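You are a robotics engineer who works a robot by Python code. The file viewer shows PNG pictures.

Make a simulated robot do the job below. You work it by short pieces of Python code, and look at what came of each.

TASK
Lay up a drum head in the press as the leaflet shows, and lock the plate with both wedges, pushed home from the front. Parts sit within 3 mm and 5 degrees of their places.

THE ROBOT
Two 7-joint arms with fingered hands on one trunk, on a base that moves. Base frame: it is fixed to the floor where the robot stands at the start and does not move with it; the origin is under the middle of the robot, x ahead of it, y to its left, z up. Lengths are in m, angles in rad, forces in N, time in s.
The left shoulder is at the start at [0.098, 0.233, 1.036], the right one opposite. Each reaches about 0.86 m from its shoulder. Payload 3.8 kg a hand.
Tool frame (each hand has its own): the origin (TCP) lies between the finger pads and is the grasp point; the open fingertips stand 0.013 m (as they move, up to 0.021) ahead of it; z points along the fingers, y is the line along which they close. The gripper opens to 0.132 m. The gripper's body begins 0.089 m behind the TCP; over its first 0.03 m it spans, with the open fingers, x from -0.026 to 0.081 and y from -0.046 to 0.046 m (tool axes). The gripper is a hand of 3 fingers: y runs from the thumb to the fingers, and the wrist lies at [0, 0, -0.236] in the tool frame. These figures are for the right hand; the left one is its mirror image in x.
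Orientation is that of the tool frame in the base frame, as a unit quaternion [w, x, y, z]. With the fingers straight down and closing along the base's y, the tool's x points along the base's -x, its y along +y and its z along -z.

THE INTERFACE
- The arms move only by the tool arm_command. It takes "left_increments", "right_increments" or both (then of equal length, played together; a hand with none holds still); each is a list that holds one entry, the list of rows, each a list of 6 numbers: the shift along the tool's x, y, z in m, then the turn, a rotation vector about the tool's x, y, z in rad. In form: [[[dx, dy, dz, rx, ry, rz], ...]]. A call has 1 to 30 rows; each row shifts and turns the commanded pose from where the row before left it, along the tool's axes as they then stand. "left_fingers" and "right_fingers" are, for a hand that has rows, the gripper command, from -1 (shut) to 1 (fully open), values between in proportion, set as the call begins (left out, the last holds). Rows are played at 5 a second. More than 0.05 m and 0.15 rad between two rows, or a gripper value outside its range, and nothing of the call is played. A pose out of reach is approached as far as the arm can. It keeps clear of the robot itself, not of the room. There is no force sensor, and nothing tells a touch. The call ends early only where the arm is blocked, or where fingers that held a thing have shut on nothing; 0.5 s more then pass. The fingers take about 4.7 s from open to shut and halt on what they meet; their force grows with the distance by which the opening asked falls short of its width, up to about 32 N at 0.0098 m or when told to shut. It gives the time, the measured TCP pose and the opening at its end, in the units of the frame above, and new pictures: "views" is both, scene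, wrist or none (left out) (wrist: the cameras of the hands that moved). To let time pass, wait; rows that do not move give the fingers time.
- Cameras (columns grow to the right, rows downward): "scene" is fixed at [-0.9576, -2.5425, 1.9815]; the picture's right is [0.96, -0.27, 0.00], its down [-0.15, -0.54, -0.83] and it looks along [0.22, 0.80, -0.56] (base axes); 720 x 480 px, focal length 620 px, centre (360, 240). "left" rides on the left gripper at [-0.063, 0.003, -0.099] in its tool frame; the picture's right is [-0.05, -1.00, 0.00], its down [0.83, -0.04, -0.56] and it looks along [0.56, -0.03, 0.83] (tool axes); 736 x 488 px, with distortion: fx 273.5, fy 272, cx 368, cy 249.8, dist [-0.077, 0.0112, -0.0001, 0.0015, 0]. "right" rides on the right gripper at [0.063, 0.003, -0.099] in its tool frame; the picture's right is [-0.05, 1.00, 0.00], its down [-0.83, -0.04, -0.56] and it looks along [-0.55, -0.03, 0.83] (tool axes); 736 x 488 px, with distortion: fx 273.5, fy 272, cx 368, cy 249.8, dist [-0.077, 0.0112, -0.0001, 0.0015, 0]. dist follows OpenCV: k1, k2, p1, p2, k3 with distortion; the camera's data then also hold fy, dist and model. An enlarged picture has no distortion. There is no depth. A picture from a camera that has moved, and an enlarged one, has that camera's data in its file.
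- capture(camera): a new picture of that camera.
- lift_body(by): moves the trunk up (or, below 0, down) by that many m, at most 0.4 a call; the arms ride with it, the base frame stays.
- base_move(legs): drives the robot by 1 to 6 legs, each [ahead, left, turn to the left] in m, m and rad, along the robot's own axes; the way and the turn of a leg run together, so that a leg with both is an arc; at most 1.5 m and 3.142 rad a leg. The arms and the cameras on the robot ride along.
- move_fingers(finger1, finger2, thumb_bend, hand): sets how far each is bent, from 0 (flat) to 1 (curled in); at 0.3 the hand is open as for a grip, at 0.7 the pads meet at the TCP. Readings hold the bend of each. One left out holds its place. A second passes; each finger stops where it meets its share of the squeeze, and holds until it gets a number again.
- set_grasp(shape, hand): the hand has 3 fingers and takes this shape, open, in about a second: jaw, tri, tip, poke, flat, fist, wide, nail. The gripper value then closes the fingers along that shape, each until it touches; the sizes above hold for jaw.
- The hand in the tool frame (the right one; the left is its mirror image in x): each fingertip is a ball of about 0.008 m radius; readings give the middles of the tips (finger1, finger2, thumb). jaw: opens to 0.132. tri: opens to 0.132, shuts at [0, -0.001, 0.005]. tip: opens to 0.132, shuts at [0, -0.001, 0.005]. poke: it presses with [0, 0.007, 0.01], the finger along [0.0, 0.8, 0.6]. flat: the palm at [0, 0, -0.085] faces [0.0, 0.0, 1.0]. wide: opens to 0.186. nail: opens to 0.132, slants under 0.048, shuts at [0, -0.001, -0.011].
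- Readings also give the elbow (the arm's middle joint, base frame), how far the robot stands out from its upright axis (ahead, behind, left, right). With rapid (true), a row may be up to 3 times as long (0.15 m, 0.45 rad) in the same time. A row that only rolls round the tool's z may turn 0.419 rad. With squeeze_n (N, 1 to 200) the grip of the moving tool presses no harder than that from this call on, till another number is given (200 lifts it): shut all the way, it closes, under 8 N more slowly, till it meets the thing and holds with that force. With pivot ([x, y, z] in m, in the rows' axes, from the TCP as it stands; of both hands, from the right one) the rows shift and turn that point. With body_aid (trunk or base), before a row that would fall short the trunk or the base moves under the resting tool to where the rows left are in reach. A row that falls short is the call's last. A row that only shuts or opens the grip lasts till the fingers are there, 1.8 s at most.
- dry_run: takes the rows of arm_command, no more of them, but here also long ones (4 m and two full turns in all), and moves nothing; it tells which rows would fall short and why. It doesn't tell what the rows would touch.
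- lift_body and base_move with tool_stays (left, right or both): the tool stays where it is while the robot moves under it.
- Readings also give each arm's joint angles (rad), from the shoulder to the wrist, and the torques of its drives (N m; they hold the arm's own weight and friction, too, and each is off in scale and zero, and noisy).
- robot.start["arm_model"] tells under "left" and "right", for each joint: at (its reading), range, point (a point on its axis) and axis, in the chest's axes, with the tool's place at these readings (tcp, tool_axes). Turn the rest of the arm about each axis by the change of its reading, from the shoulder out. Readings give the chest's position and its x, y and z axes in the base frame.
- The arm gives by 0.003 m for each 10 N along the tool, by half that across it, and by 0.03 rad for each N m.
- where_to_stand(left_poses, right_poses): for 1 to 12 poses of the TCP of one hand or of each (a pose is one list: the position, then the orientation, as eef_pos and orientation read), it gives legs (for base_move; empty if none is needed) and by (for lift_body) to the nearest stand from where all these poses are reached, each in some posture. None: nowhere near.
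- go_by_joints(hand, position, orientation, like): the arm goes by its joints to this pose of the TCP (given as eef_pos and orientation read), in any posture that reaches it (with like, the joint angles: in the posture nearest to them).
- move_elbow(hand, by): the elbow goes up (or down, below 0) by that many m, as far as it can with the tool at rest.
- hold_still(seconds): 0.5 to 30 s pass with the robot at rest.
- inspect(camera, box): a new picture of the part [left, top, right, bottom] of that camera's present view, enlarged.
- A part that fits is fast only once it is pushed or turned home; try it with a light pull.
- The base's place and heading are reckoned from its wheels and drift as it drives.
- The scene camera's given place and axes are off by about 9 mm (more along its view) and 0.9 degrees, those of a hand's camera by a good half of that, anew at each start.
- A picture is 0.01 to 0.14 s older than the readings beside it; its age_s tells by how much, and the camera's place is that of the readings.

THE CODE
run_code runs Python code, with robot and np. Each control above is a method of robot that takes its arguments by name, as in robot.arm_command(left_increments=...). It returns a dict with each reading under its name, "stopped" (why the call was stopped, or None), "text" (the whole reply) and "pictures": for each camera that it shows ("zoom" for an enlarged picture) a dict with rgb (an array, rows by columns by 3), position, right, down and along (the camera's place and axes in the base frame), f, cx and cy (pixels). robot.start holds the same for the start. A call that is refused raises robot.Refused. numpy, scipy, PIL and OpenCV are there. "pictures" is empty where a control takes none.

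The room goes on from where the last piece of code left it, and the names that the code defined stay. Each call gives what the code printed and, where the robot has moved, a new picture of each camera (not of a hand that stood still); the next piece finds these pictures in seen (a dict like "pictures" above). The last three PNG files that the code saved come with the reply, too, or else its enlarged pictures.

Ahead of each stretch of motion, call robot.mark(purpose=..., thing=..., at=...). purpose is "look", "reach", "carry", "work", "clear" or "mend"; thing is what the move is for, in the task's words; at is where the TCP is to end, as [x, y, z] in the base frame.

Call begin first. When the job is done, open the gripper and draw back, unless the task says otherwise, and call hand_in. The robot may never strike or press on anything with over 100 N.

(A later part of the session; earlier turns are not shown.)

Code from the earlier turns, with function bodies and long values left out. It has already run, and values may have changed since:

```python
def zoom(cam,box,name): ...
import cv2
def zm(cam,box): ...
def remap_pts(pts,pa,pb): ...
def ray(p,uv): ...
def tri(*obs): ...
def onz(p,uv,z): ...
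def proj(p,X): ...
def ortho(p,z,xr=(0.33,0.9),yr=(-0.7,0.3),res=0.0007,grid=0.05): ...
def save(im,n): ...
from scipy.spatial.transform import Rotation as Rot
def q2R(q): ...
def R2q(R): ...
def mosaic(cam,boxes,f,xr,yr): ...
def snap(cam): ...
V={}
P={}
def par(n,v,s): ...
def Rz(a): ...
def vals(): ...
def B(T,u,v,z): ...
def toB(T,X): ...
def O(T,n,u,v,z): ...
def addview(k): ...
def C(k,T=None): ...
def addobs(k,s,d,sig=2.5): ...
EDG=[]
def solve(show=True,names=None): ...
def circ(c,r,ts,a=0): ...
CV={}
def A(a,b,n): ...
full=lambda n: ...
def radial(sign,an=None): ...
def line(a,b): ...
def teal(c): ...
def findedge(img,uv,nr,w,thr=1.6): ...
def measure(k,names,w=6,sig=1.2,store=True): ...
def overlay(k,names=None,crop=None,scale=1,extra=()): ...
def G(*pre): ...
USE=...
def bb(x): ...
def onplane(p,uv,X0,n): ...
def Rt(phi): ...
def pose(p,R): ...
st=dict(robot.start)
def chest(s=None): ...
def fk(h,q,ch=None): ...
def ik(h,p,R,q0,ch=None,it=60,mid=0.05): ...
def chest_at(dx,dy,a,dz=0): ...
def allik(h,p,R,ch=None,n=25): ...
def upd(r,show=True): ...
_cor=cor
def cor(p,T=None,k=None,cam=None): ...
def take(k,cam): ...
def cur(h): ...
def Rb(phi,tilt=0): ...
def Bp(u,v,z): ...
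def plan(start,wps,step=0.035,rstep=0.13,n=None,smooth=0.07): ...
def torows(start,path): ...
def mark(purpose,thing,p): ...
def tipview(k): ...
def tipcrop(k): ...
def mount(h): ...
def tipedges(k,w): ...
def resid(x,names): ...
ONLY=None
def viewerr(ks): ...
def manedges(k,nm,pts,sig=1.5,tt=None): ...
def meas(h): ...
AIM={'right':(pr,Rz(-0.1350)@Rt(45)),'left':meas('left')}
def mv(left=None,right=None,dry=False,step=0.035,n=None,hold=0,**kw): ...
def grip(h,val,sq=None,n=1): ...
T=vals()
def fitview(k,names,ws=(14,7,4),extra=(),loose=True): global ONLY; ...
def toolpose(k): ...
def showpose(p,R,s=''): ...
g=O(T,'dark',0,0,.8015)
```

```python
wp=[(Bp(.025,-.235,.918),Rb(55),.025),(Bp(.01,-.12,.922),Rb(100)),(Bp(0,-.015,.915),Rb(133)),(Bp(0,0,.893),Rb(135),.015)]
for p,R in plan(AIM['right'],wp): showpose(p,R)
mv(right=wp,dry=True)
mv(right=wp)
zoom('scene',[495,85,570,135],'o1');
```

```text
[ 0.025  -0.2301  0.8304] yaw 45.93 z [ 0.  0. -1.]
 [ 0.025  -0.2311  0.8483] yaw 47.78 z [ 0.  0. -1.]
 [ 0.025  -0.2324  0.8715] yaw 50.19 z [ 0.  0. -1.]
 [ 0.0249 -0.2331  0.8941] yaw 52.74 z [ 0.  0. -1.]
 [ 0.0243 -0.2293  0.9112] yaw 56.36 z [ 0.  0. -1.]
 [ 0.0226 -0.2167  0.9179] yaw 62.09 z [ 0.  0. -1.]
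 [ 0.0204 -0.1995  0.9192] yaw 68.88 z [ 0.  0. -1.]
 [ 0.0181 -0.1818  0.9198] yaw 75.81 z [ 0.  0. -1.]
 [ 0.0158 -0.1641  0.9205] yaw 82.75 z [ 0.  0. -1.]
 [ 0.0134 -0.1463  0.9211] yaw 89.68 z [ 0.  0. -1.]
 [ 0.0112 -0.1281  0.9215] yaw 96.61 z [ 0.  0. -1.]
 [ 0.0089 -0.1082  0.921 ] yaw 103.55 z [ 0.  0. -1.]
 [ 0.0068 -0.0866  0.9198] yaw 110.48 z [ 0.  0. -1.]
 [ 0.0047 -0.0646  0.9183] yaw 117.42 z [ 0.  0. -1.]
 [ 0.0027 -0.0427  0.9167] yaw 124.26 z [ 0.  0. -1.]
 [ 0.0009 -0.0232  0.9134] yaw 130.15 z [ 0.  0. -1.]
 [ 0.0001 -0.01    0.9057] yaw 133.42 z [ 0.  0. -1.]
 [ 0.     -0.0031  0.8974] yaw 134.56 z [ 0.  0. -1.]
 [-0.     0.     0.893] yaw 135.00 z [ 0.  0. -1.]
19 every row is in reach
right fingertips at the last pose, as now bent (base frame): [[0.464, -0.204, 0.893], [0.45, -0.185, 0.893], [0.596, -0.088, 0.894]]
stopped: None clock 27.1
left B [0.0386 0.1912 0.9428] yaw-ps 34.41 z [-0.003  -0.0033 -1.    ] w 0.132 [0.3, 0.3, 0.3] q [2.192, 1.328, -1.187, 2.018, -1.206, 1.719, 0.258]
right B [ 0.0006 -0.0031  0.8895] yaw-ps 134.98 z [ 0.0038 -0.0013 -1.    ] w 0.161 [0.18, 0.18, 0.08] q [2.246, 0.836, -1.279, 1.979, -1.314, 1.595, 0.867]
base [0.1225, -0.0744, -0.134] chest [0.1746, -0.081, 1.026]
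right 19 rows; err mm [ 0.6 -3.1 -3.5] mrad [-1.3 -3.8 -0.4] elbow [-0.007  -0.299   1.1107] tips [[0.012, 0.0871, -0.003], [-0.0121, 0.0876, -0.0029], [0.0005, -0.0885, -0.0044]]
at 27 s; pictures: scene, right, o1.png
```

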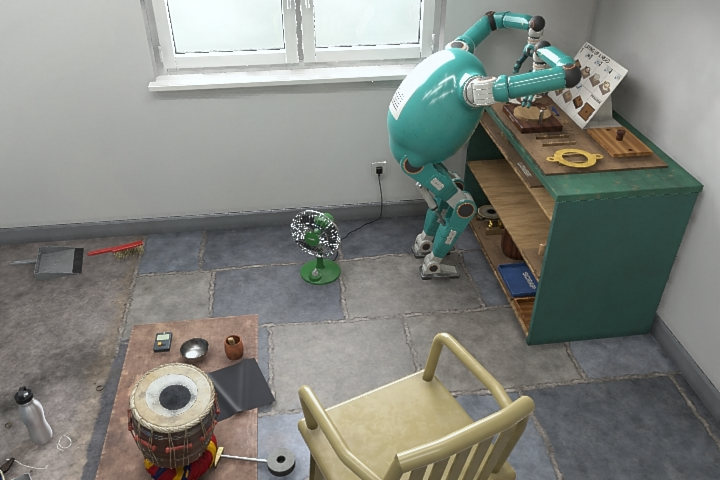

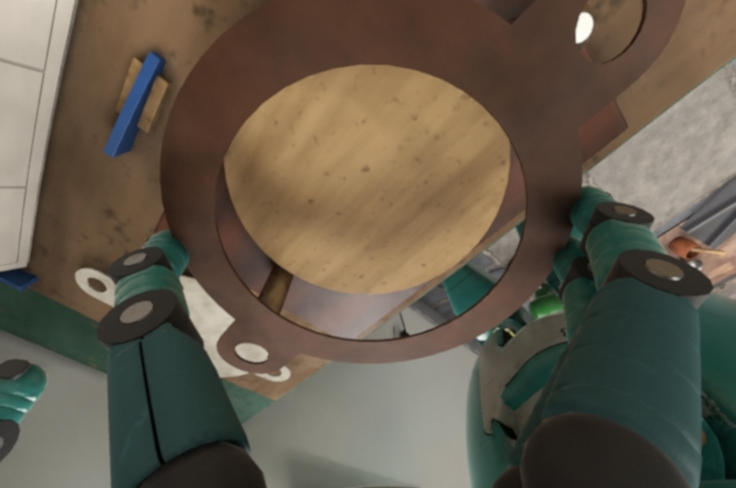

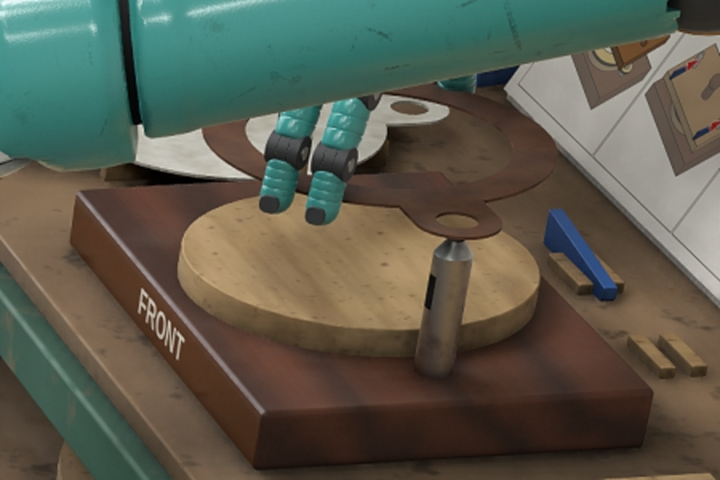

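```python
HD=['hd_u','hd_v','hd_z','hd_a','hd_ru','hd_rv']
for n in HD: par(n,0,.05)
HELD={'kind':'dark'}
def hdpose(T): return B(T,T['hd_u'],T['hd_v'],T['hd_z']),Rz(T['psi'])@cv2.Rodrigues(np.array([T['hd_ru'],T['hd_rv'],0.]))[0]@Rz(T['hd_a'])
def H(T,X): p,R=hdpose(T);return p+np.atleast_2d(X)@R.T
hrad=lambda s:(lambda T,ts:s*np.c_[np.cos(ts),np.sin(ts),0*ts]@hdpose(T)[1].T)
CV['hd_o']=(lambda T,ts:H(T,circ((0,0,0),T['R'],ts)),np.r_[A(-70,70,24),A(110,250,24)],hrad(1))
CV['hd_i']=(lambda T,ts:H(T,circ((0,0,0),T.get(HELD['kind']+'_ri',.01),ts)),full(48),hrad(-1))
for s,l in((1,'L'),(-1,'R')):
    CV['hd_h'+l]=(lambda T,ts,s=s:H(T,circ((0,s*T['h'],0),T['rhole'],ts)),full(24),hrad(-1))
    CV['hd_l'+l]=(lambda T,ts,s=s:H(T,circ((0,s*T['h'],0),T['rlug'],ts)),A(-85,85,18)+s*np.pi/2,hrad(1))
def occl(T,o,X,mg=0.002):
    if HELD['kind'] is None: return np.zeros(len(X),bool)
    p,R=hdpose(T);o=R.T@(o-p);Y=(X-p)@R;out=np.zeros(len(X),bool)
    for z in(0,-.002) if HELD['kind']!='pl' else (0,-.008,-.016):
        Q=o+(Y-o)*((z-o[2])/(Y[:,2]-o[2]))[:,None];r=np.hypot(Q[:,0],Q[:,1]);rh=np.hypot(Q[:,0],abs(Q[:,1])-T['h'])
        if HELD['kind']=='pl': m=(abs(Q[:,0])<T['pla']+mg)&(abs(Q[:,1])<T['plb']+mg)
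        else: m=((r<T['R']+mg)|((abs(Q[:,0])<.02+mg)&(abs(Q[:,1])<T['h']))|(rh<.02+mg))&(r>T.get(HELD['kind']+'_ri',-1)-mg)
        out|=m&(rh>T['rhole']-0.0007)&(Y[:,2]<z)
    return out
def measure(k,names,w=6,sig=1.2,store=True):
    T=vals();c=C(k);res=[]
    for nm in names:
        fn,ts,nf=CV[nm];X=fn(T,ts);uv=proj(c,X);tg=proj(c,fn(T,ts+1e-3))-uv;tg/=np.linalg.norm(tg,axis=1,keepdims=True);nr=np.c_[-tg[:,1],tg[:,0]]
        m,ok=findedge(V[k]['rgb'],uv,nr,w);d=c['position']-X;ok&=(-d@c['along'])>0.02
        if nf is not None: ok&=(nf(T,ts)*d).sum(1)/np.abs(d[:,2])<(0.1 if nm[:3] in('dar','yel','ski','hd_') else 0.0)
        if nm[0]!='h': ok&=~occl(T,c['position'],X)
        if ok.sum()>=3: res.append((k,nm,fn,ts[ok],m[ok],nr[ok],sig))
    if store: EDG[:]=[e for e in EDG if not(e[0]==k and e[1] in names)]+res
    return res
def sethd(*v):
    for n,x in zip(HD,v):P[n][0]=P[n][1]=x
def fitheld(use,ws=(20,10,5,4),pars=None):
    global ONLY
    pars=pars or HD
    ONLY=list(use);nn=[f'{k}_{a}{i}' for k in use if V[k]['cam']!='scene' for a in 'tr' for i in range(3)]
    for n in nn:P[n][2]=0.0015 if '_t' in n else 0.003
    try:
        for w in ws:
            for k in use: USE[k]=use[k];measure(k,use[k],w if V[k]['cam']!='scene' else min(w,6))
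            solve(False,nn+pars)
        solve(True,nn+pars)
    finally: ONLY=None
    for n in nn:P[n][2]=0.0008 if '_t' in n else 0.002
def dropheld(): EDG[:]=[e for e in EDG if e[1][0]!='h']
def takes(k,box=[490,80,610,160]):
    z=zm('scene',box);z['cam']='scene';V[k]=z
def around(k,X,r=200,s=2,names=None,extra=()):
    c=proj(C(k),X)[0];H_,W_=V[k]['rgb'].shape[:2];x=int(np.clip(c[0]-r,0,W_-2*r));y=int(np.clip(c[1]-r,0,H_-2*r));return overlay(k,USE.get(k) if names is None else names,(x,y,x+2*r,y+2*r),s,extra)
take('r4','right');take('l4','left');takes('s4')
sethd(0,-.002,.897,0,0,0)
fitheld({'r4':G('hd_','pad','mat_f','skin_hf','skin_lf','topR'),'l4':G('hd_','skin','pad','topL','coneL','mat_f','mat_l'),'s4':G('hd_hR','hd_lR','hd_i')})
showpose(*toolpose('r4'));viewerr(['r4','l4'])
save(overlay('r4',USE['r4'],None,.55),'o1');save(np.hstack([around('l4',Bp(0,.1,.89),200,2),around('s4',Bp(0,-.1,.89),100,4)]),'o2')
```

```text
cost 37.09265013367999 381
hd_u -0.0011±0.1; hd_v -0.0011±0.1; hd_z 0.8983±0.1; hd_a -0.0038±0.7; hd_ru -0.0025±0.8; hd_rv -0.0005±1.1
 [-0.0008 -0.0017  0.8911] yaw 134.84 z [ 0.0038  0.0002 -1.    ]
r4 [-0.38 -0.13  1.69] [ 0.67 -1.33 -3.13]
l4 [-0.46  1.51 -0.06] [-0.34 -1.36  1.25]
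at 27 s; pictures: o1.png, o2.png
```

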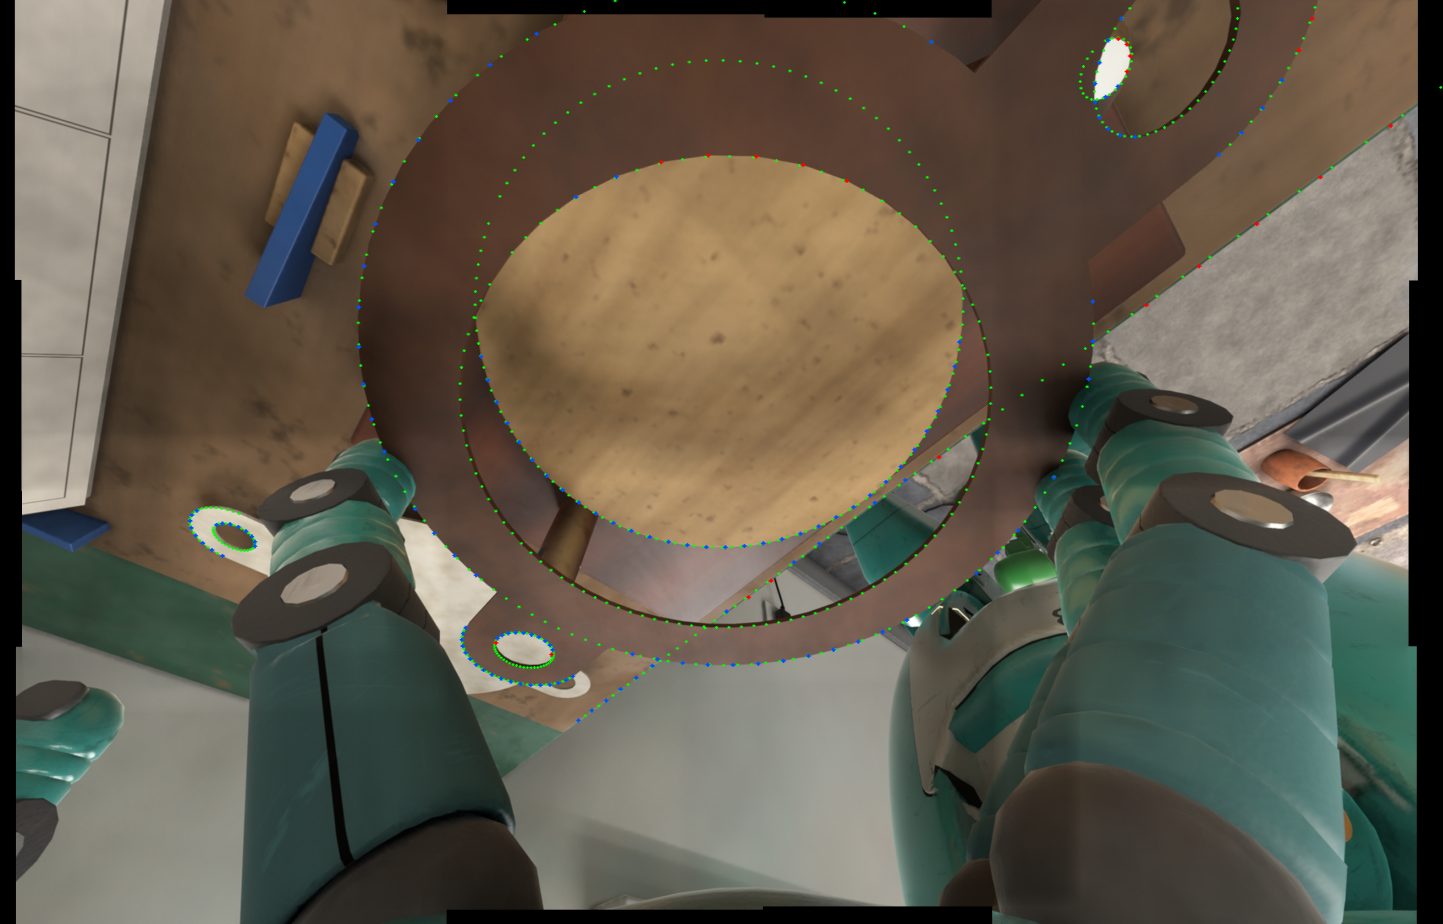

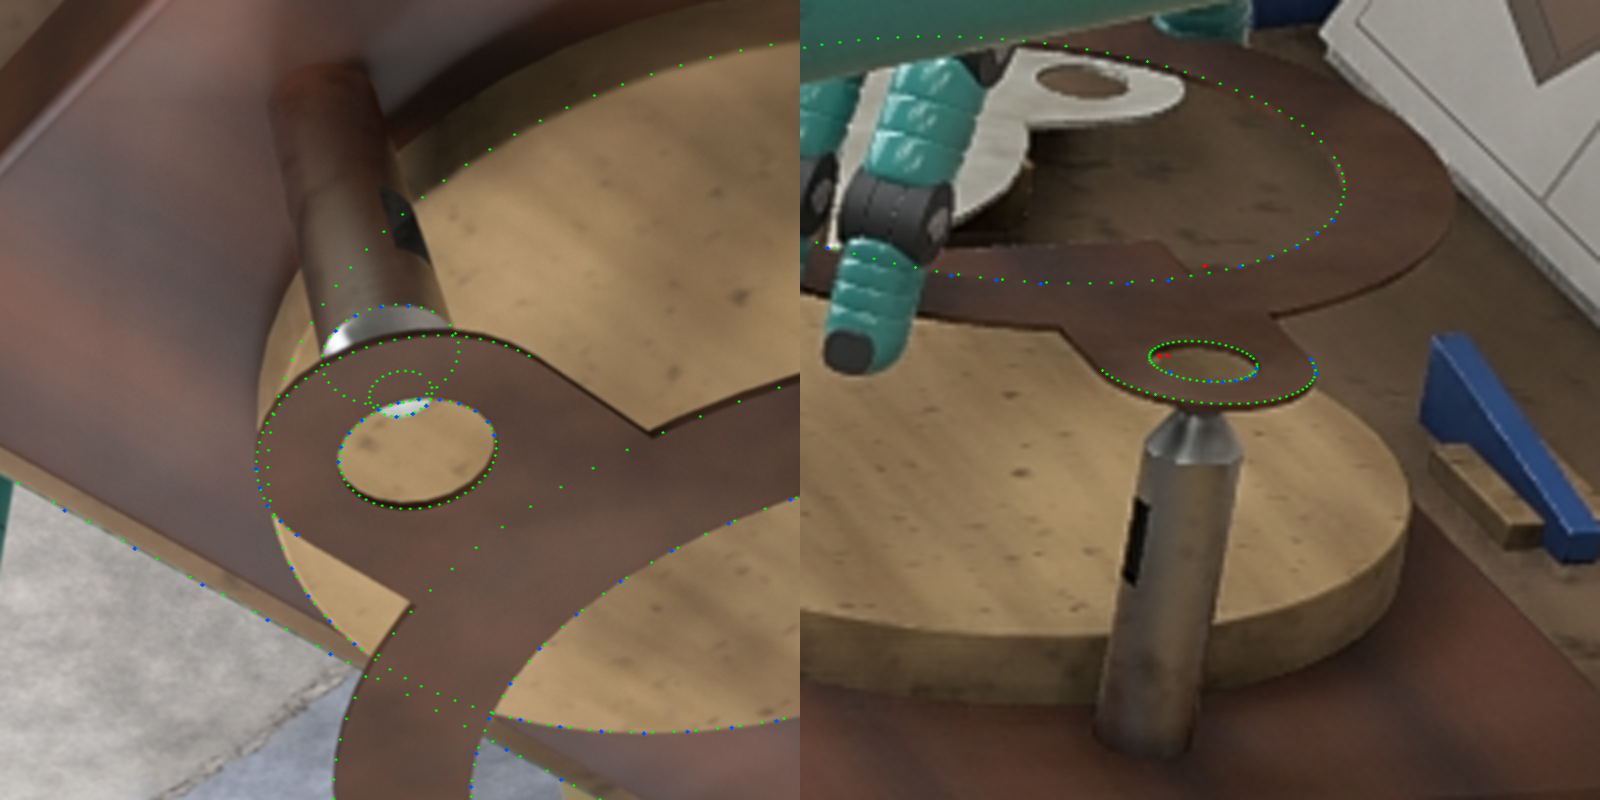

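```python
def corrected(h,z,tilt=1.0,du=0,dv=0):
    T=vals();p,R=hdpose(T);rv=Rot.from_matrix(Rz(T['psi'])@R.T).as_rotvec();rv[:2]*=tilt;D=Rot.from_rotvec(rv).as_matrix()
    a,Ra=AIM[h];return B(T,du,dv,z)+D@(a-p),D@Ra
dropheld()
mv(right=[(*corrected('right',.886),.006)])
take('r5','right');take('l5','left');takes('s5')
sethd(0,0,.886,0,0,0)
fitheld({'r5':G('hd_','pad','mat_f','skin_hf','skin_lf','top'),'l5':G('hd_','skin','pad','topL','coneL','mat_f','mat_l'),'s5':G('hd_hR','hd_lR','hd_i')})
save(np.vstack([np.hstack([around('l5',Bp(0,.1,.885),100,3.5),around('s5',Bp(0,-.1,.885),50,7)]),np.hstack([around('r5',Bp(0,.1,.885),100,3.5),around('r5',Bp(0,-.1,.885),200,1.75)])]),'o2')
```

```text
stopped: None clock 28.5
left B [0.0386 0.1912 0.9428] yaw-ps 34.41 z [-0.003  -0.0033 -1.    ] w 0.132 [0.3, 0.3, 0.3] q [2.192, 1.328, -1.187, 2.018, -1.206, 1.719, 0.258]
right B [ 0.0013 -0.0024  0.8786] yaw-ps 134.82 z [ 0.0063 -0.     -1.    ] w 0.161 [0.18, 0.18, 0.08] q [2.227, 0.834, -1.29, 1.984, -1.339, 1.581, 0.867]
base [0.1225, -0.0744, -0.134] chest [0.1746, -0.081, 1.026]
right 5 rows; err mm [ 0.1 -3.5 -2.1] mrad [-2.5 -6.8 -7. ] elbow [-0.004  -0.3019  1.1053] tips [[0.012, 0.0871, -0.003], [-0.0121, 0.0876, -0.0029], [0.0005, -0.0885, -0.0044]]
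cost 21.907842198286165 402
hd_u 0.0005±0.1; hd_v -0.0001±0.1; hd_z 0.8862±0.1; hd_a -0.0003±0.6; hd_ru -0.0020±0.6; hd_rv -0.0008±1.0
at 29 s; pictures: scene, right, o2.png
```

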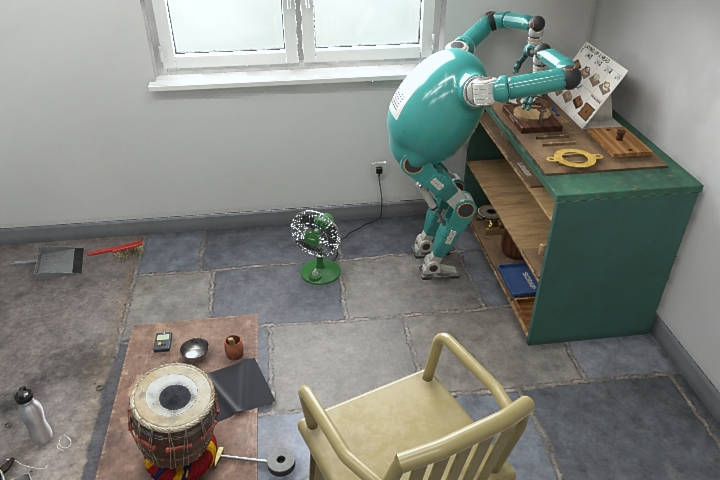

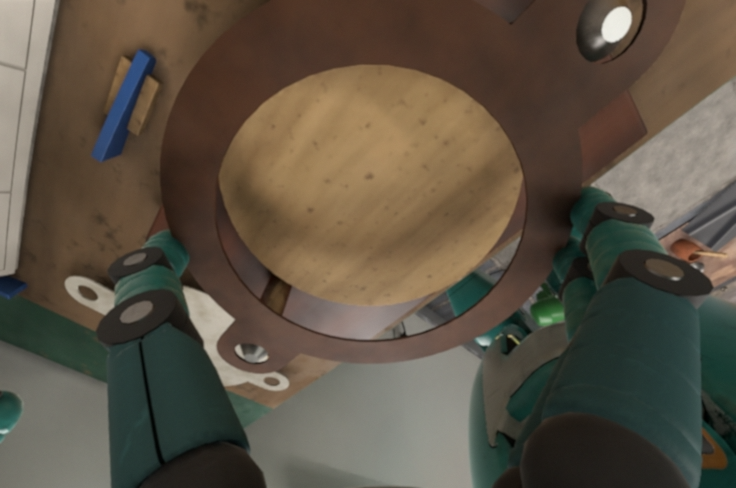

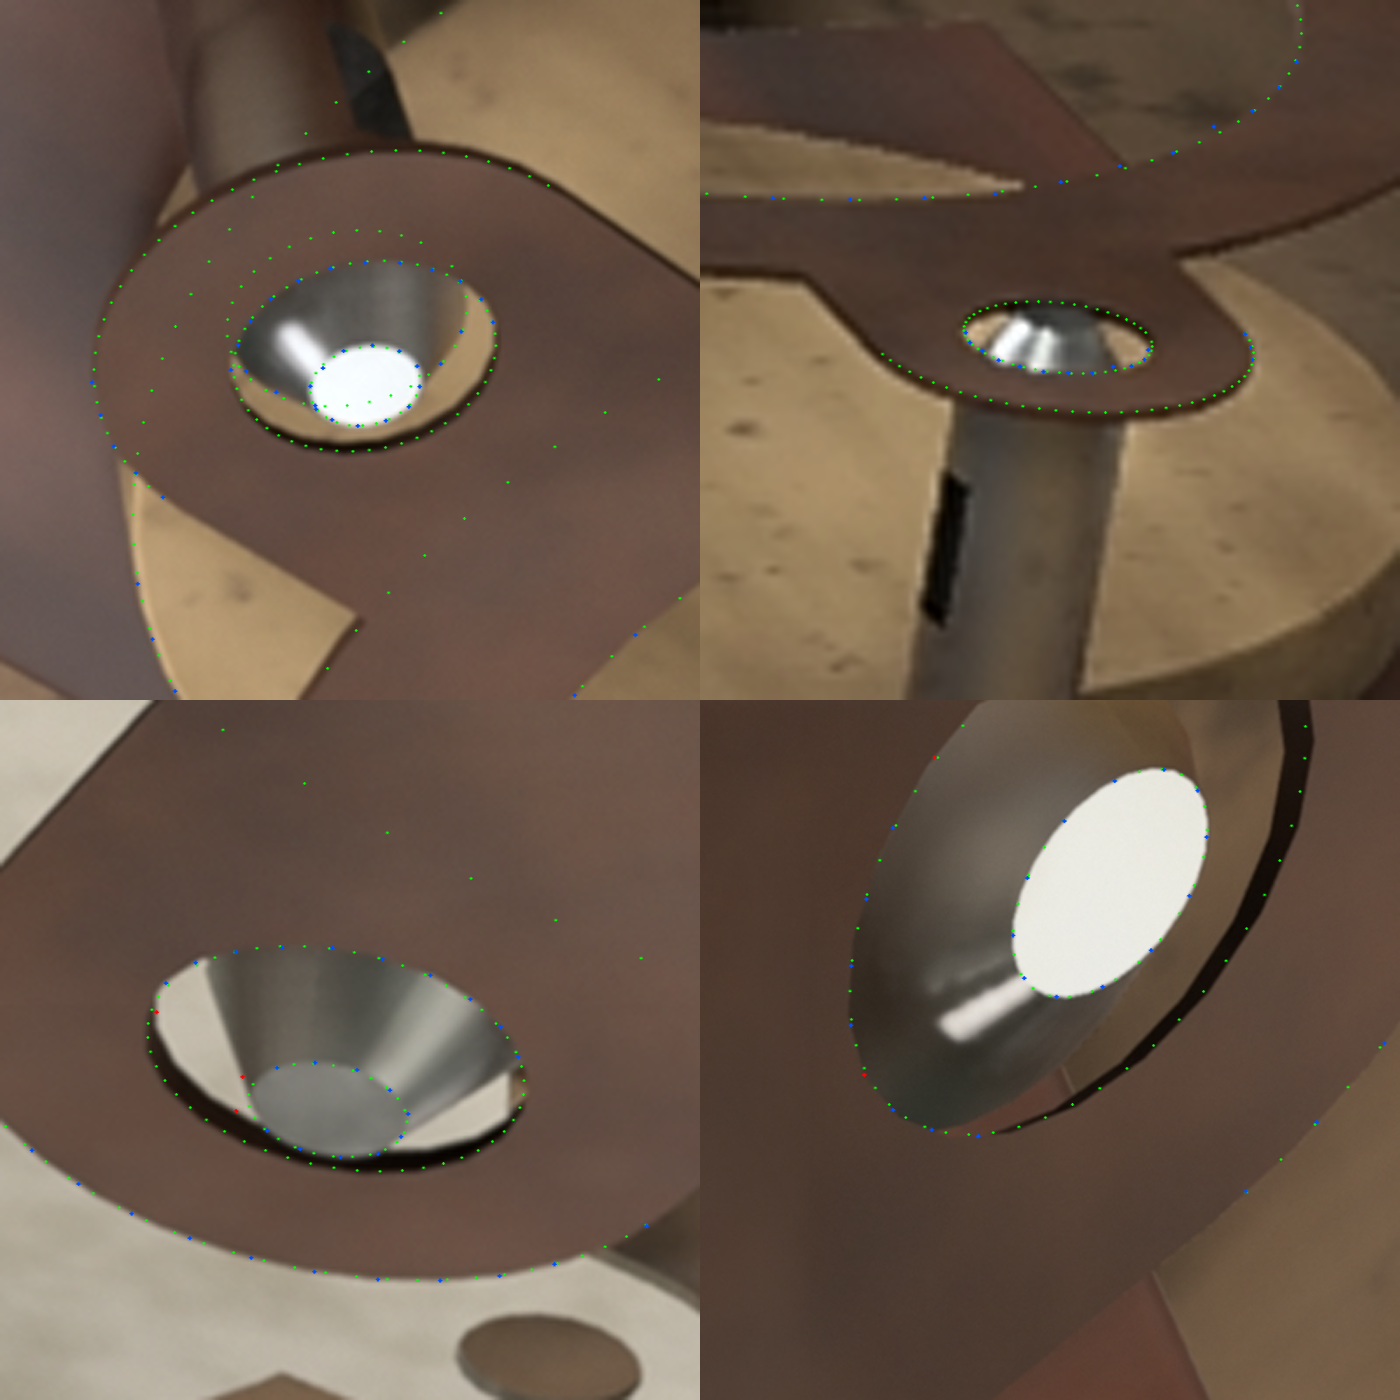

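```python
dropheld()
mv(right=[(*corrected('right',.8478,0),.005)])
take('r6','right');takes('s6')
sethd(0,0,.848,0,0,0)
fitheld({'r6':G('hd_','mat_f','top','cone'),'s6':G('hd_hR','hd_lR','hd_i')})
save(V['s6']['rgb'],'o1')
```

```text
stopped: None clock 30.8
left B [0.0385 0.1912 0.9428] yaw-ps 34.41 z [-0.0023 -0.0052 -1.    ] w 0.132 [0.3, 0.3, 0.3] q [2.194, 1.328, -1.185, 2.016, -1.206, 1.721, 0.26]
right B [ 0.0015 -0.0014  0.8398] yaw-ps 135.23 z [ 0.0044  0.0006 -1.    ] w 0.1559 [0.18, 0.18, 0.12] q [2.176, 0.82, -1.344, 2.011, -1.417, 1.522, 0.878]
base [0.1225, -0.0744, -0.134] chest [0.1747, -0.081, 1.0252]
right 10 rows; err mm [ 0.9 -2.6 -2.4] mrad [-1.8 -4.9 -0.1] elbow [ 0.0002 -0.299   1.0866] tips [[0.0112, 0.087, -0.0027], [-0.0121, 0.0876, -0.0029], [-0.0008, -0.0874, -0.0033]]
cost 18.499921741142792 144
hd_u 0.0001±0.1; hd_v 0.0009±0.1; hd_z 0.8467±0.1; hd_a 0.0099±1.2; hd_ru 0.0403±1.2; hd_rv 0.0324±1.2
at 31 s; pictures: scene, right, o1.png
```

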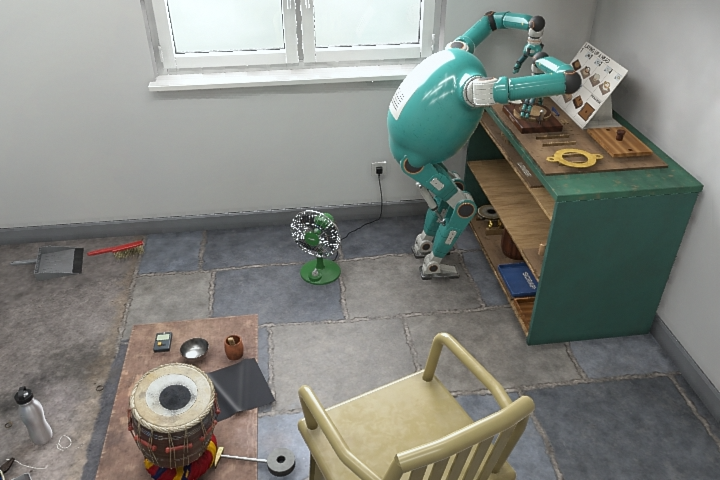

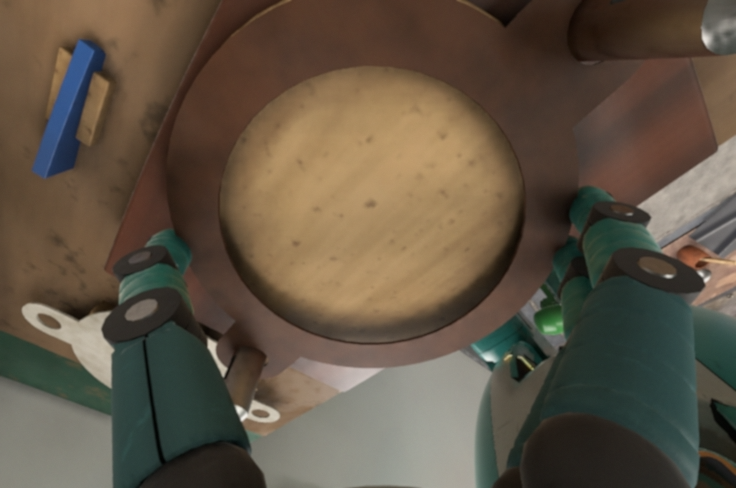

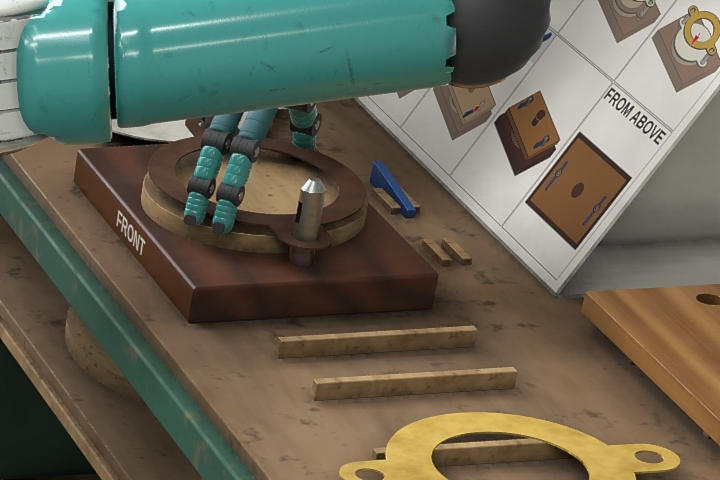

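```python
dropheld();EDG[:]=[e for e in EDG if e[0]!='r6']
mark('clear','dark ring',Bp(0,0,.92))
grip('right',0.9)
takes('s7');save(V['s7']['rgb'],'o1')
```

```text
grip None 32.0 0.1767 [0.08, 0.08, 0.0] [[0.0119, 0.0967, -0.0088], [-0.0114, 0.0956, -0.009], [0.0003, -0.0974, -0.0124]] [ 0.0014 -0.0012  0.84  ]
at 32 s; pictures: scene, right, o1.png
```

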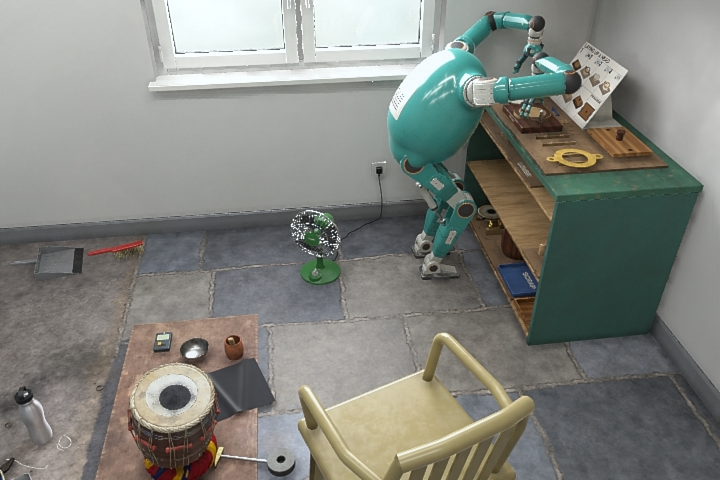

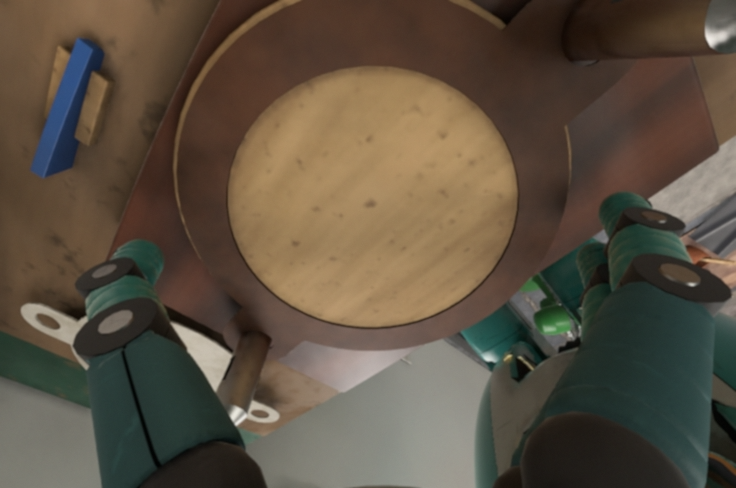

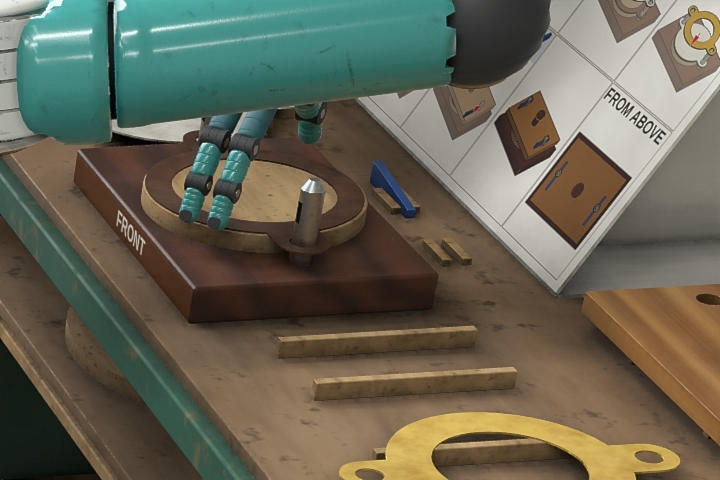

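```python
HELD['kind']=None
def ik_el(h,p,R,q0,zel,it=80):
    q=np.array(q0,float)
    for k in range(it):
        x,Rr,pts,ax=fk(h,q);e=np.r_[p-x,0.3*cv2.Rodrigues(R@Rr.T)[0].ravel(),zel-pts[3][2]]
        Je=np.cross(ax,pts[3]-pts)[:,2];Je[3:]=0
        J=np.r_[np.cross(ax,x-pts).T,0.3*ax.T,Je[None]];dq=J.T@np.linalg.solve(J@J.T+1e-5*np.eye(7),e);q+=dq*min(1,0.15/(abs(dq).max()+1e-9))
    return q,np.linalg.norm(e),pts[3]
T=vals();q0=st['left_joint angles'];print(bb(fk('left',q0)[2][1]),bb(st['left_elbow']))
for nm,p,R in(('now',*meas('left')),('skin',O(T,'skin',0,0,.805),Rb(45)),('skin up',O(T,'skin',0,0,.92),Rb(45)),('press',Bp(0,0,.89),Rb(-45)),('w1',Bp(.145,.088,.807),Rb(-90)),('w2',Bp(.2,.311,.807),Rb(0)),('insL',Bp(-.08,.1,.87),Rb(0)),('insR',Bp(-.08,-.1,.87),Rb(0))):
    for zel in(1.12,1.18,1.22,1.26):
        q,e,el=ik_el('left',p,R,q0,zel);print(nm,zel,np.round(q,2),round(e,4),bb(el))
```

```text
[-0.3093  0.2436  1.0332] [-0.0845  0.462   1.1215]
now 1.12 [ 2.18  1.33 -1.16  2.02 -1.21  1.73  0.26] 0.0 [-0.0834  0.4587  1.12  ]
now 1.18 [ 2.56  1.36 -1.66  2.02 -1.11  1.52  0.17] 0.0 [-0.1087  0.4524  1.18  ]
now 1.22 [ 2.82  1.32 -2.    2.02 -1.02  1.38  0.09] 0.0 [-0.1263  0.4381  1.22  ]
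now 1.26 [ 3.05  1.23 -2.31  2.01 -0.91  1.23 -0.01] 0.0 [-0.1449  0.4139  1.26  ]
skin 1.12 [ 2.25  1.5  -1.73  2.2  -1.42  1.29  0.34] 0.0 [-0.1254  0.4956  1.12  ]
skin 1.18 [ 2.68  1.41 -2.27  2.19 -1.33  1.06  0.29] 0.0 [-0.1256  0.4673  1.18  ]
skin 1.22 [ 2.88  1.29 -2.55  2.18 -1.23  0.89  0.23] 0.0 [-0.1248  0.4366  1.22  ]
skin 1.26 [ 3.01  1.1  -2.78  2.17 -1.04  0.7   0.1 ] 0.0 [-0.1233  0.3894  1.26  ]
skin up 1.12 [ 2.15  1.53 -1.24  2.12 -1.22  1.66  0.32] 0.0 [-0.1328  0.5008  1.12  ]
skin up 1.18 [ 2.7   1.53 -1.91  2.12 -1.14  1.45  0.23] 0.0 [-0.1537  0.4879  1.18  ]
skin up 1.22 [ 3.    1.45 -2.3   2.11 -1.07  1.31  0.16] 0.0 [-0.1667  0.4699  1.22  ]
skin up 1.26 [ 3.2   1.32 -2.59  2.1  -0.95  1.16  0.06] 0.0 [-0.1788  0.4421  1.26  ]
press 1.12 [ 2.29  0.77 -1.32  1.92 -1.3   1.57 -0.7 ] 0.0 [-0.0022  0.299   1.12  ]
press 1.18 [ 2.52  0.8  -1.59  1.92 -1.16  1.35 -0.77] 0.0 [-0.0238  0.2932  1.18  ]
press 1.22 [ 2.68  0.78 -1.8   1.92 -1.04  1.2  -0.85] 0.0 [-0.0447  0.2805  1.22  ]
press 1.26 [ 2.86  0.72 -2.02  1.92 -0.87  1.04 -0.98] 0.0 [-0.0732  0.2573  1.26  ]
w1 1.12 [ 2.31  0.88 -1.75  1.57 -1.27  1.28 -2.04] 0.0 [-0.0101  0.3321  1.12  ]
w1 1.18 [ 2.57  0.78 -2.15  1.57 -0.98  1.04 -2.17] 0.0 [-0.0239  0.2936  1.18  ]
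w1 1.22 [ 2.74  0.62 -2.48  1.56 -0.61  0.86 -2.39] 0.0 [-0.042   0.2406  1.22  ]
w1 1.26 [ 2.91  0.4  -2.81  1.57 -0.08  0.68 -2.77] 0.0374 [-0.0811  0.1533  1.251 ]
w2 1.12 [ 2.29  1.23 -1.91  1.39 -1.19  1.27 -1.04] 0.0 [-0.0618  0.4335  1.12  ]
w2 1.18 [ 2.59  1.06 -2.5   1.38 -0.8   1.03 -1.21] 0.0 [-0.0559  0.3835  1.18  ]
w2 1.22 [ 2.75  0.72 -3.06  1.37 -0.08  0.84 -1.65] 0.0081 [-0.0425  0.2686  1.2186]
w2 1.26 [ 2.84  0.64 -3.2   1.45  0.13  0.72 -1.79] 0.0616 [-0.0603  0.2792  1.2417]
insL 1.12 [ 2.23  1.09 -1.29  2.4  -1.27  1.5   0.24] 0.0 [-0.0368  0.3955  1.12  ]
insL 1.18 [ 2.51  1.11 -1.6   2.4  -1.22  1.29  0.17] 0.0 [-0.0589  0.389   1.18  ]
insL 1.22 [ 2.71  1.09 -1.83  2.4  -1.16  1.14  0.11] 0.0 [-0.0779  0.3765  1.22  ]
insL 1.26 [ 2.9   1.03 -2.05  2.4  -1.08  0.98  0.02] 0.0 [-0.1013  0.3556  1.26  ]
insR 1.12 [ 2.37  0.44 -1.34  1.86 -1.32  1.5   0.36] 0.0 [-0.0019  0.1883  1.12  ]
insR 1.18 [ 2.57  0.47 -1.55  1.86 -1.16  1.28  0.28] 0.0 [-0.0251  0.1845  1.18  ]
insR 1.22 [ 2.72  0.46 -1.71  1.86 -1.02  1.13  0.2 ] 0.0 [-0.0503  0.1749  1.22  ]
insR 1.26 [ 2.9   0.41 -1.9   1.86 -0.82  0.96  0.05] 0.0 [-0.0881  0.1563  1.26  ]
at 32 s; pictures: none, as the robot has not moved
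```

```python
for sh in(0.09,0.12):
  d=Rz(T['psi'])@[0.005,sh,0]
  for nm,p,R in(('now',*meas('left')),('skin',O(T,'skin',0,0,.805),Rb(45)),('skin up',O(T,'skin',0,0,.92),Rb(45)),('press',Bp(0,0,.89),Rb(-45)),('w1',Bp(.145,.088,.807),Rb(-90)),('w2',Bp(.2,.311,.807),Rb(0)),('w2up',Bp(.15,.311,.9),Rb(0)),('insL',Bp(-.08,.1,.87),Rb(0)),('insR',Bp(-.08,-.1,.87),Rb(0))):
        q,e,el=ik_el('left',p+d,R,q0,1.10 if p[2]<.85 else 1.12);print(sh,nm,np.round(q,2),round(e,4),bb(el-d))
  for nm,p,R in(('yel',O(T,'yel',0,0,.805),Rb(135)),('press',Bp(0,0,.89),Rb(45)),('pl',O(T,'pl',0,0,.84),Rb(45)),('insR',Bp(-.08,-.1,.87),Rb(0)),('w1',Bp(.145,.088,.807),Rb(90))):
        q,e,el=ik_el('right',p+d,R,st['right_joint angles'],1.09);print(sh,'R',nm,np.round(q,2),round(e,4),bb(el-d))
```

```text
0.09 now [ 2.14  1.57 -1.19  2.   -1.21  1.73  0.  ] 0.0 [-0.1484  0.4178  1.12  ]
0.09 skin [ 1.97  1.73 -1.48  2.13 -1.43  1.36  0.05] 0.0 [-0.1924  0.4462  1.1   ]
0.09 skin up [ 2.12  1.75 -1.29  2.05 -1.23  1.66  0.02] 0.0 [-0.1995  0.4436  1.12  ]
0.09 press [ 2.24  1.06 -1.31  2.1  -1.28  1.56 -0.81] 0.0 [-0.037   0.2967  1.12  ]
0.09 w1 [ 2.19  1.11 -1.63  1.65 -1.36  1.36 -2.16] 0.0 [-0.0416  0.3149  1.1   ]
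0.09 w2 [ 2.17  1.33 -1.8   1.25 -1.23  1.35 -1.26] 0.0 [-0.0868  0.3741  1.1   ]
0.09 w2up [ 2.22  1.51 -1.56  1.46 -1.3   1.6  -1.15] 0.0 [-0.1327  0.4072  1.12  ]
0.09 insL [ 2.18  1.45 -1.29  2.51 -1.25  1.49 -0.03] 0.0 [-0.1182  0.3962  1.12  ]
0.09 insR [ 2.3   0.71 -1.32  2.13 -1.31  1.5   0.35] 0.0 [-0.0042  0.1889  1.12  ]
0.09 R yel [ 1.84  1.72 -1.33  2.11 -1.43  1.39  0.04] 0.0 [-0.1899 -0.6068  1.09  ]
0.09 R press [ 2.24  0.53 -1.22  1.7  -1.39  1.68  2.47] 0.0 [ 0.0042 -0.2968  1.09  ]
0.09 R pl [ 2.22  0.85 -1.7   0.84 -1.22  1.49  1.22] 0.0 [-0.0072 -0.3988  1.09  ]
0.09 R insR [ 2.18  0.81 -1.2   2.24 -1.34  1.6   3.49] 0.0 [-0.0046 -0.389   1.09  ]
0.09 R w1 [ 2.46  0.01 -2.1   0.6  -0.7   1.34  0.91] 0.0 [-0.0502 -0.1337  1.09  ]
0.12 now [ 2.12  1.64 -1.2   1.99 -1.21  1.73 -0.09] 0.0 [-0.1685  0.3994  1.12  ]
0.12 skin [ 1.89  1.79 -1.43  2.1  -1.42  1.36 -0.05] 0.0 [-0.2111  0.4233  1.1   ]
0.12 skin up [ 2.12  1.81 -1.31  2.01 -1.24  1.66 -0.08] 0.0 [-0.2178  0.4202  1.12  ]
0.12 press [ 2.23  1.16 -1.31  2.14 -1.27  1.56 -0.87] 0.0 [-0.0531  0.2942  1.12  ]
0.12 w1 [ 2.18  1.18 -1.63  1.67 -1.36  1.36 -2.22] 0.0 [-0.0539  0.3041  1.1   ]
0.12 w2 [ 2.17  1.35 -1.83  1.19 -1.2   1.34 -1.35] 0.0 [-0.0912  0.3486  1.1   ]
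0.12 w2up [ 2.22  1.54 -1.58  1.41 -1.3   1.6  -1.23] 0.0 [-0.14    0.3823  1.12  ]
0.12 insL [ 2.16  1.58 -1.29  2.52 -1.24  1.49 -0.15] 0.0 [-0.1518  0.3899  1.12  ]
0.12 insR [ 2.29  0.81 -1.31  2.21 -1.3   1.5   0.33] 0.0 [-0.0094  0.1902  1.12  ]
0.12 R yel [ 1.92  1.65 -1.39  2.13 -1.44  1.39  0.14] 0.0 [-0.1697 -0.6274  1.09  ]
0.12 R press [ 2.26  0.44 -1.22  1.6  -1.4   1.68  2.46] 0.0 [ 0.0013 -0.2969  1.09  ]
0.12 R pl [ 2.23  0.79 -1.7   0.82 -1.21  1.49  1.26] 0.0 [-0.0027 -0.4108  1.09  ]
0.12 R insR [ 2.2   0.72 -1.21  2.16 -1.35  1.6   3.51] 0.0 [ 0.0015 -0.3873  1.09  ]
0.12 R w1 [ 2.57 -0.2  -2.76  0.48  0.06  1.3   0.73] 0.013 [-0.0795 -0.1261  1.0881]
at 32 s; pictures: none, as the robot has not moved
```

```python
mv(right=[(Bp(0,0,.915),Rb(135),.03),(Bp(.046,-.30,.93),Rb(135),.04)])
mark('reach','yellow ring',O(T,'yel',0,0,.93))
r=upd(robot.base_move(legs=[[-0.016,-0.11,0]],tool_stays='left'))
print(bb(st['left_elbow']))
```

```text
stopped: None clock 35.0
left B [0.0385 0.1912 0.9427] yaw-ps 34.41 z [-0.003  -0.0033 -1.    ] w 0.132 [0.3, 0.3, 0.3] q [2.194, 1.328, -1.187, 2.016, -1.206, 1.721, 0.26]
right B [ 0.047  -0.3052  0.9275] yaw-ps 134.87 z [ 0.0057 -0.0019 -1.    ] w 0.1767 [0.07, 0.08, 0.0] q [2.049, 1.667, -1.169, 1.991, -1.251, 1.71, 0.059]
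base [0.1225, -0.0744, -0.134] chest [0.1746, -0.0809, 1.0257]
right 13 rows; err mm [ 1.  -5.2 -2.5] mrad [-1.9 -5.7 -2.2] elbow [-0.1716 -0.5046  1.1104] tips [[0.0119, 0.0967, -0.0088], [-0.0114, 0.0956, -0.009], [0.0003, -0.0974, -0.0124]]
stopped: None clock 38.1
left B [0.039  0.1886 0.9422] yaw-ps 34.29 z [-0.0023 -0.0052 -1.    ] w 0.132 [0.3, 0.3, 0.3] q [2.082, 1.583, -1.145, 1.95, -1.232, 1.756, -0.073]
right B [ 0.0304 -0.4175  0.9297] yaw-ps 134.72 z [ 0.0063 -0.0064 -1.    ] w 0.1767 [0.07, 0.08, 0.0] q [2.051, 1.665, -1.171, 1.993, -1.251, 1.712, 0.063]
base [0.0936, -0.1823, -0.14] chest [0.1442, -0.1895, 1.0255]
[-0.1628  0.3988  1.1113]
at 38 s; pictures: scene, right
```

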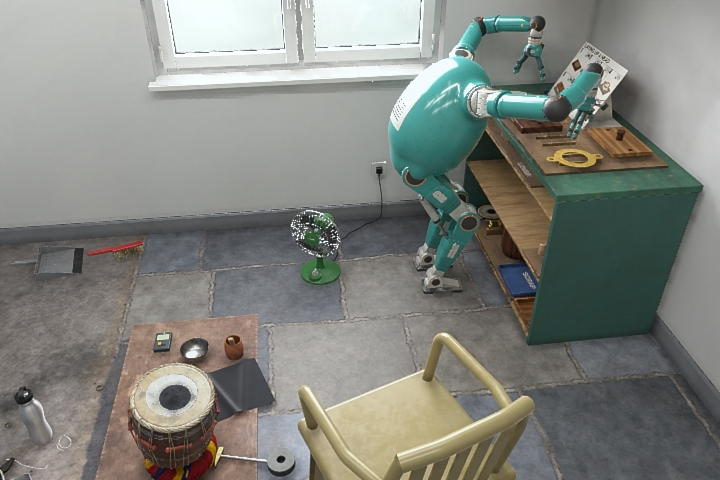

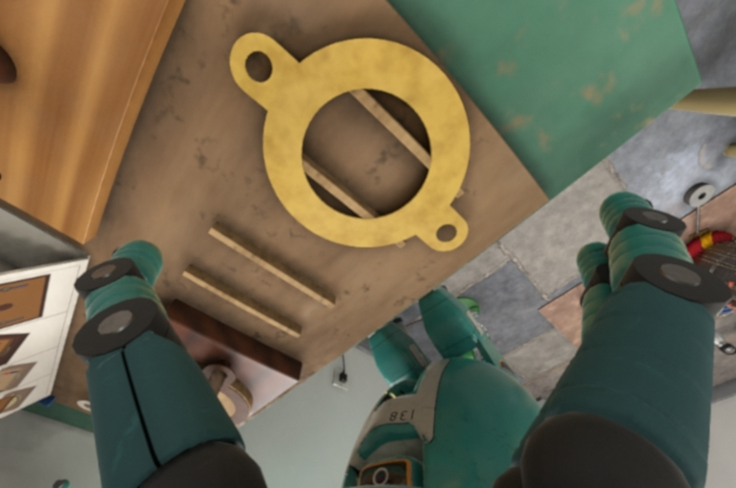

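```python
for n,s in(('od2_x',.01),('od2_y',.01),('od2_a',.02)): par(n,0,s)
def odo(T,o,p,R):
    Q=Rz(T[o+'_a']);c=np.array([.5,-.14,0]);return Q@(p-c)+c+[T[o+'_x'],T[o+'_y'],0],Q@R
def cor(p,T=None,k=None,cam=None):
    T=T or vals();q=_cor(p,T,k,cam);o='odo' if k in('r0','l0') else V[k].get('odo') if k in V else None
    if o:
        q['position'],R=odo(T,o,q['position'],np.c_[q['right'],q['down'],q['along']]);q.update(right=R[:,0],down=R[:,1],along=R[:,2])
    return q
ODO='od2'
def take(k,cam):
    V[k]=snap(cam);V[k]['st']={a:b for a,b in st.items() if a!='pictures'};V[k]['odo']=ODO;addview(k)
def meas(h): return odo(vals(),ODO,np.array(st[h+'_eef_pos']),q2R(st[h+'_orientation']))
take('r8','right');take('l8','left')
fitheld({'r8':G('yel','mat_f','mat_r'),'l8':G('skin','topL','coneL','mat_f','mat_l','press_f')},(24,12,6,4),['od2_x','od2_y','od2_a'])
for k in('r8','l8'): showpose(*toolpose(k));showpose(*meas(V[k]['cam']))
save(np.vstack([overlay('r8',USE['r8'],(0,0,2624,1300),.5),overlay('l8',USE['l8'],(0,0,2624,1300),.5)]),'o1')
```

```text
cost 24.539702664525393 301
od2_x -0.0005±1.1; od2_y 0.0024±1.1; od2_a 0.0019±1.8
 [ 0.0301 -0.4137  0.9283] yaw 134.84 z [ 0.0063 -0.0012 -1.    ]
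 [ 0.0304 -0.4151  0.9297] yaw 134.83 z [ 0.0063 -0.0064 -1.    ]
 [0.0381 0.1903 0.9426] yaw 34.29 z [-0.0009 -0.006  -1.    ]
 [0.0379 0.191  0.9422] yaw 34.41 z [-0.0023 -0.0052 -1.    ]
at 38 s; pictures: o1.png
```

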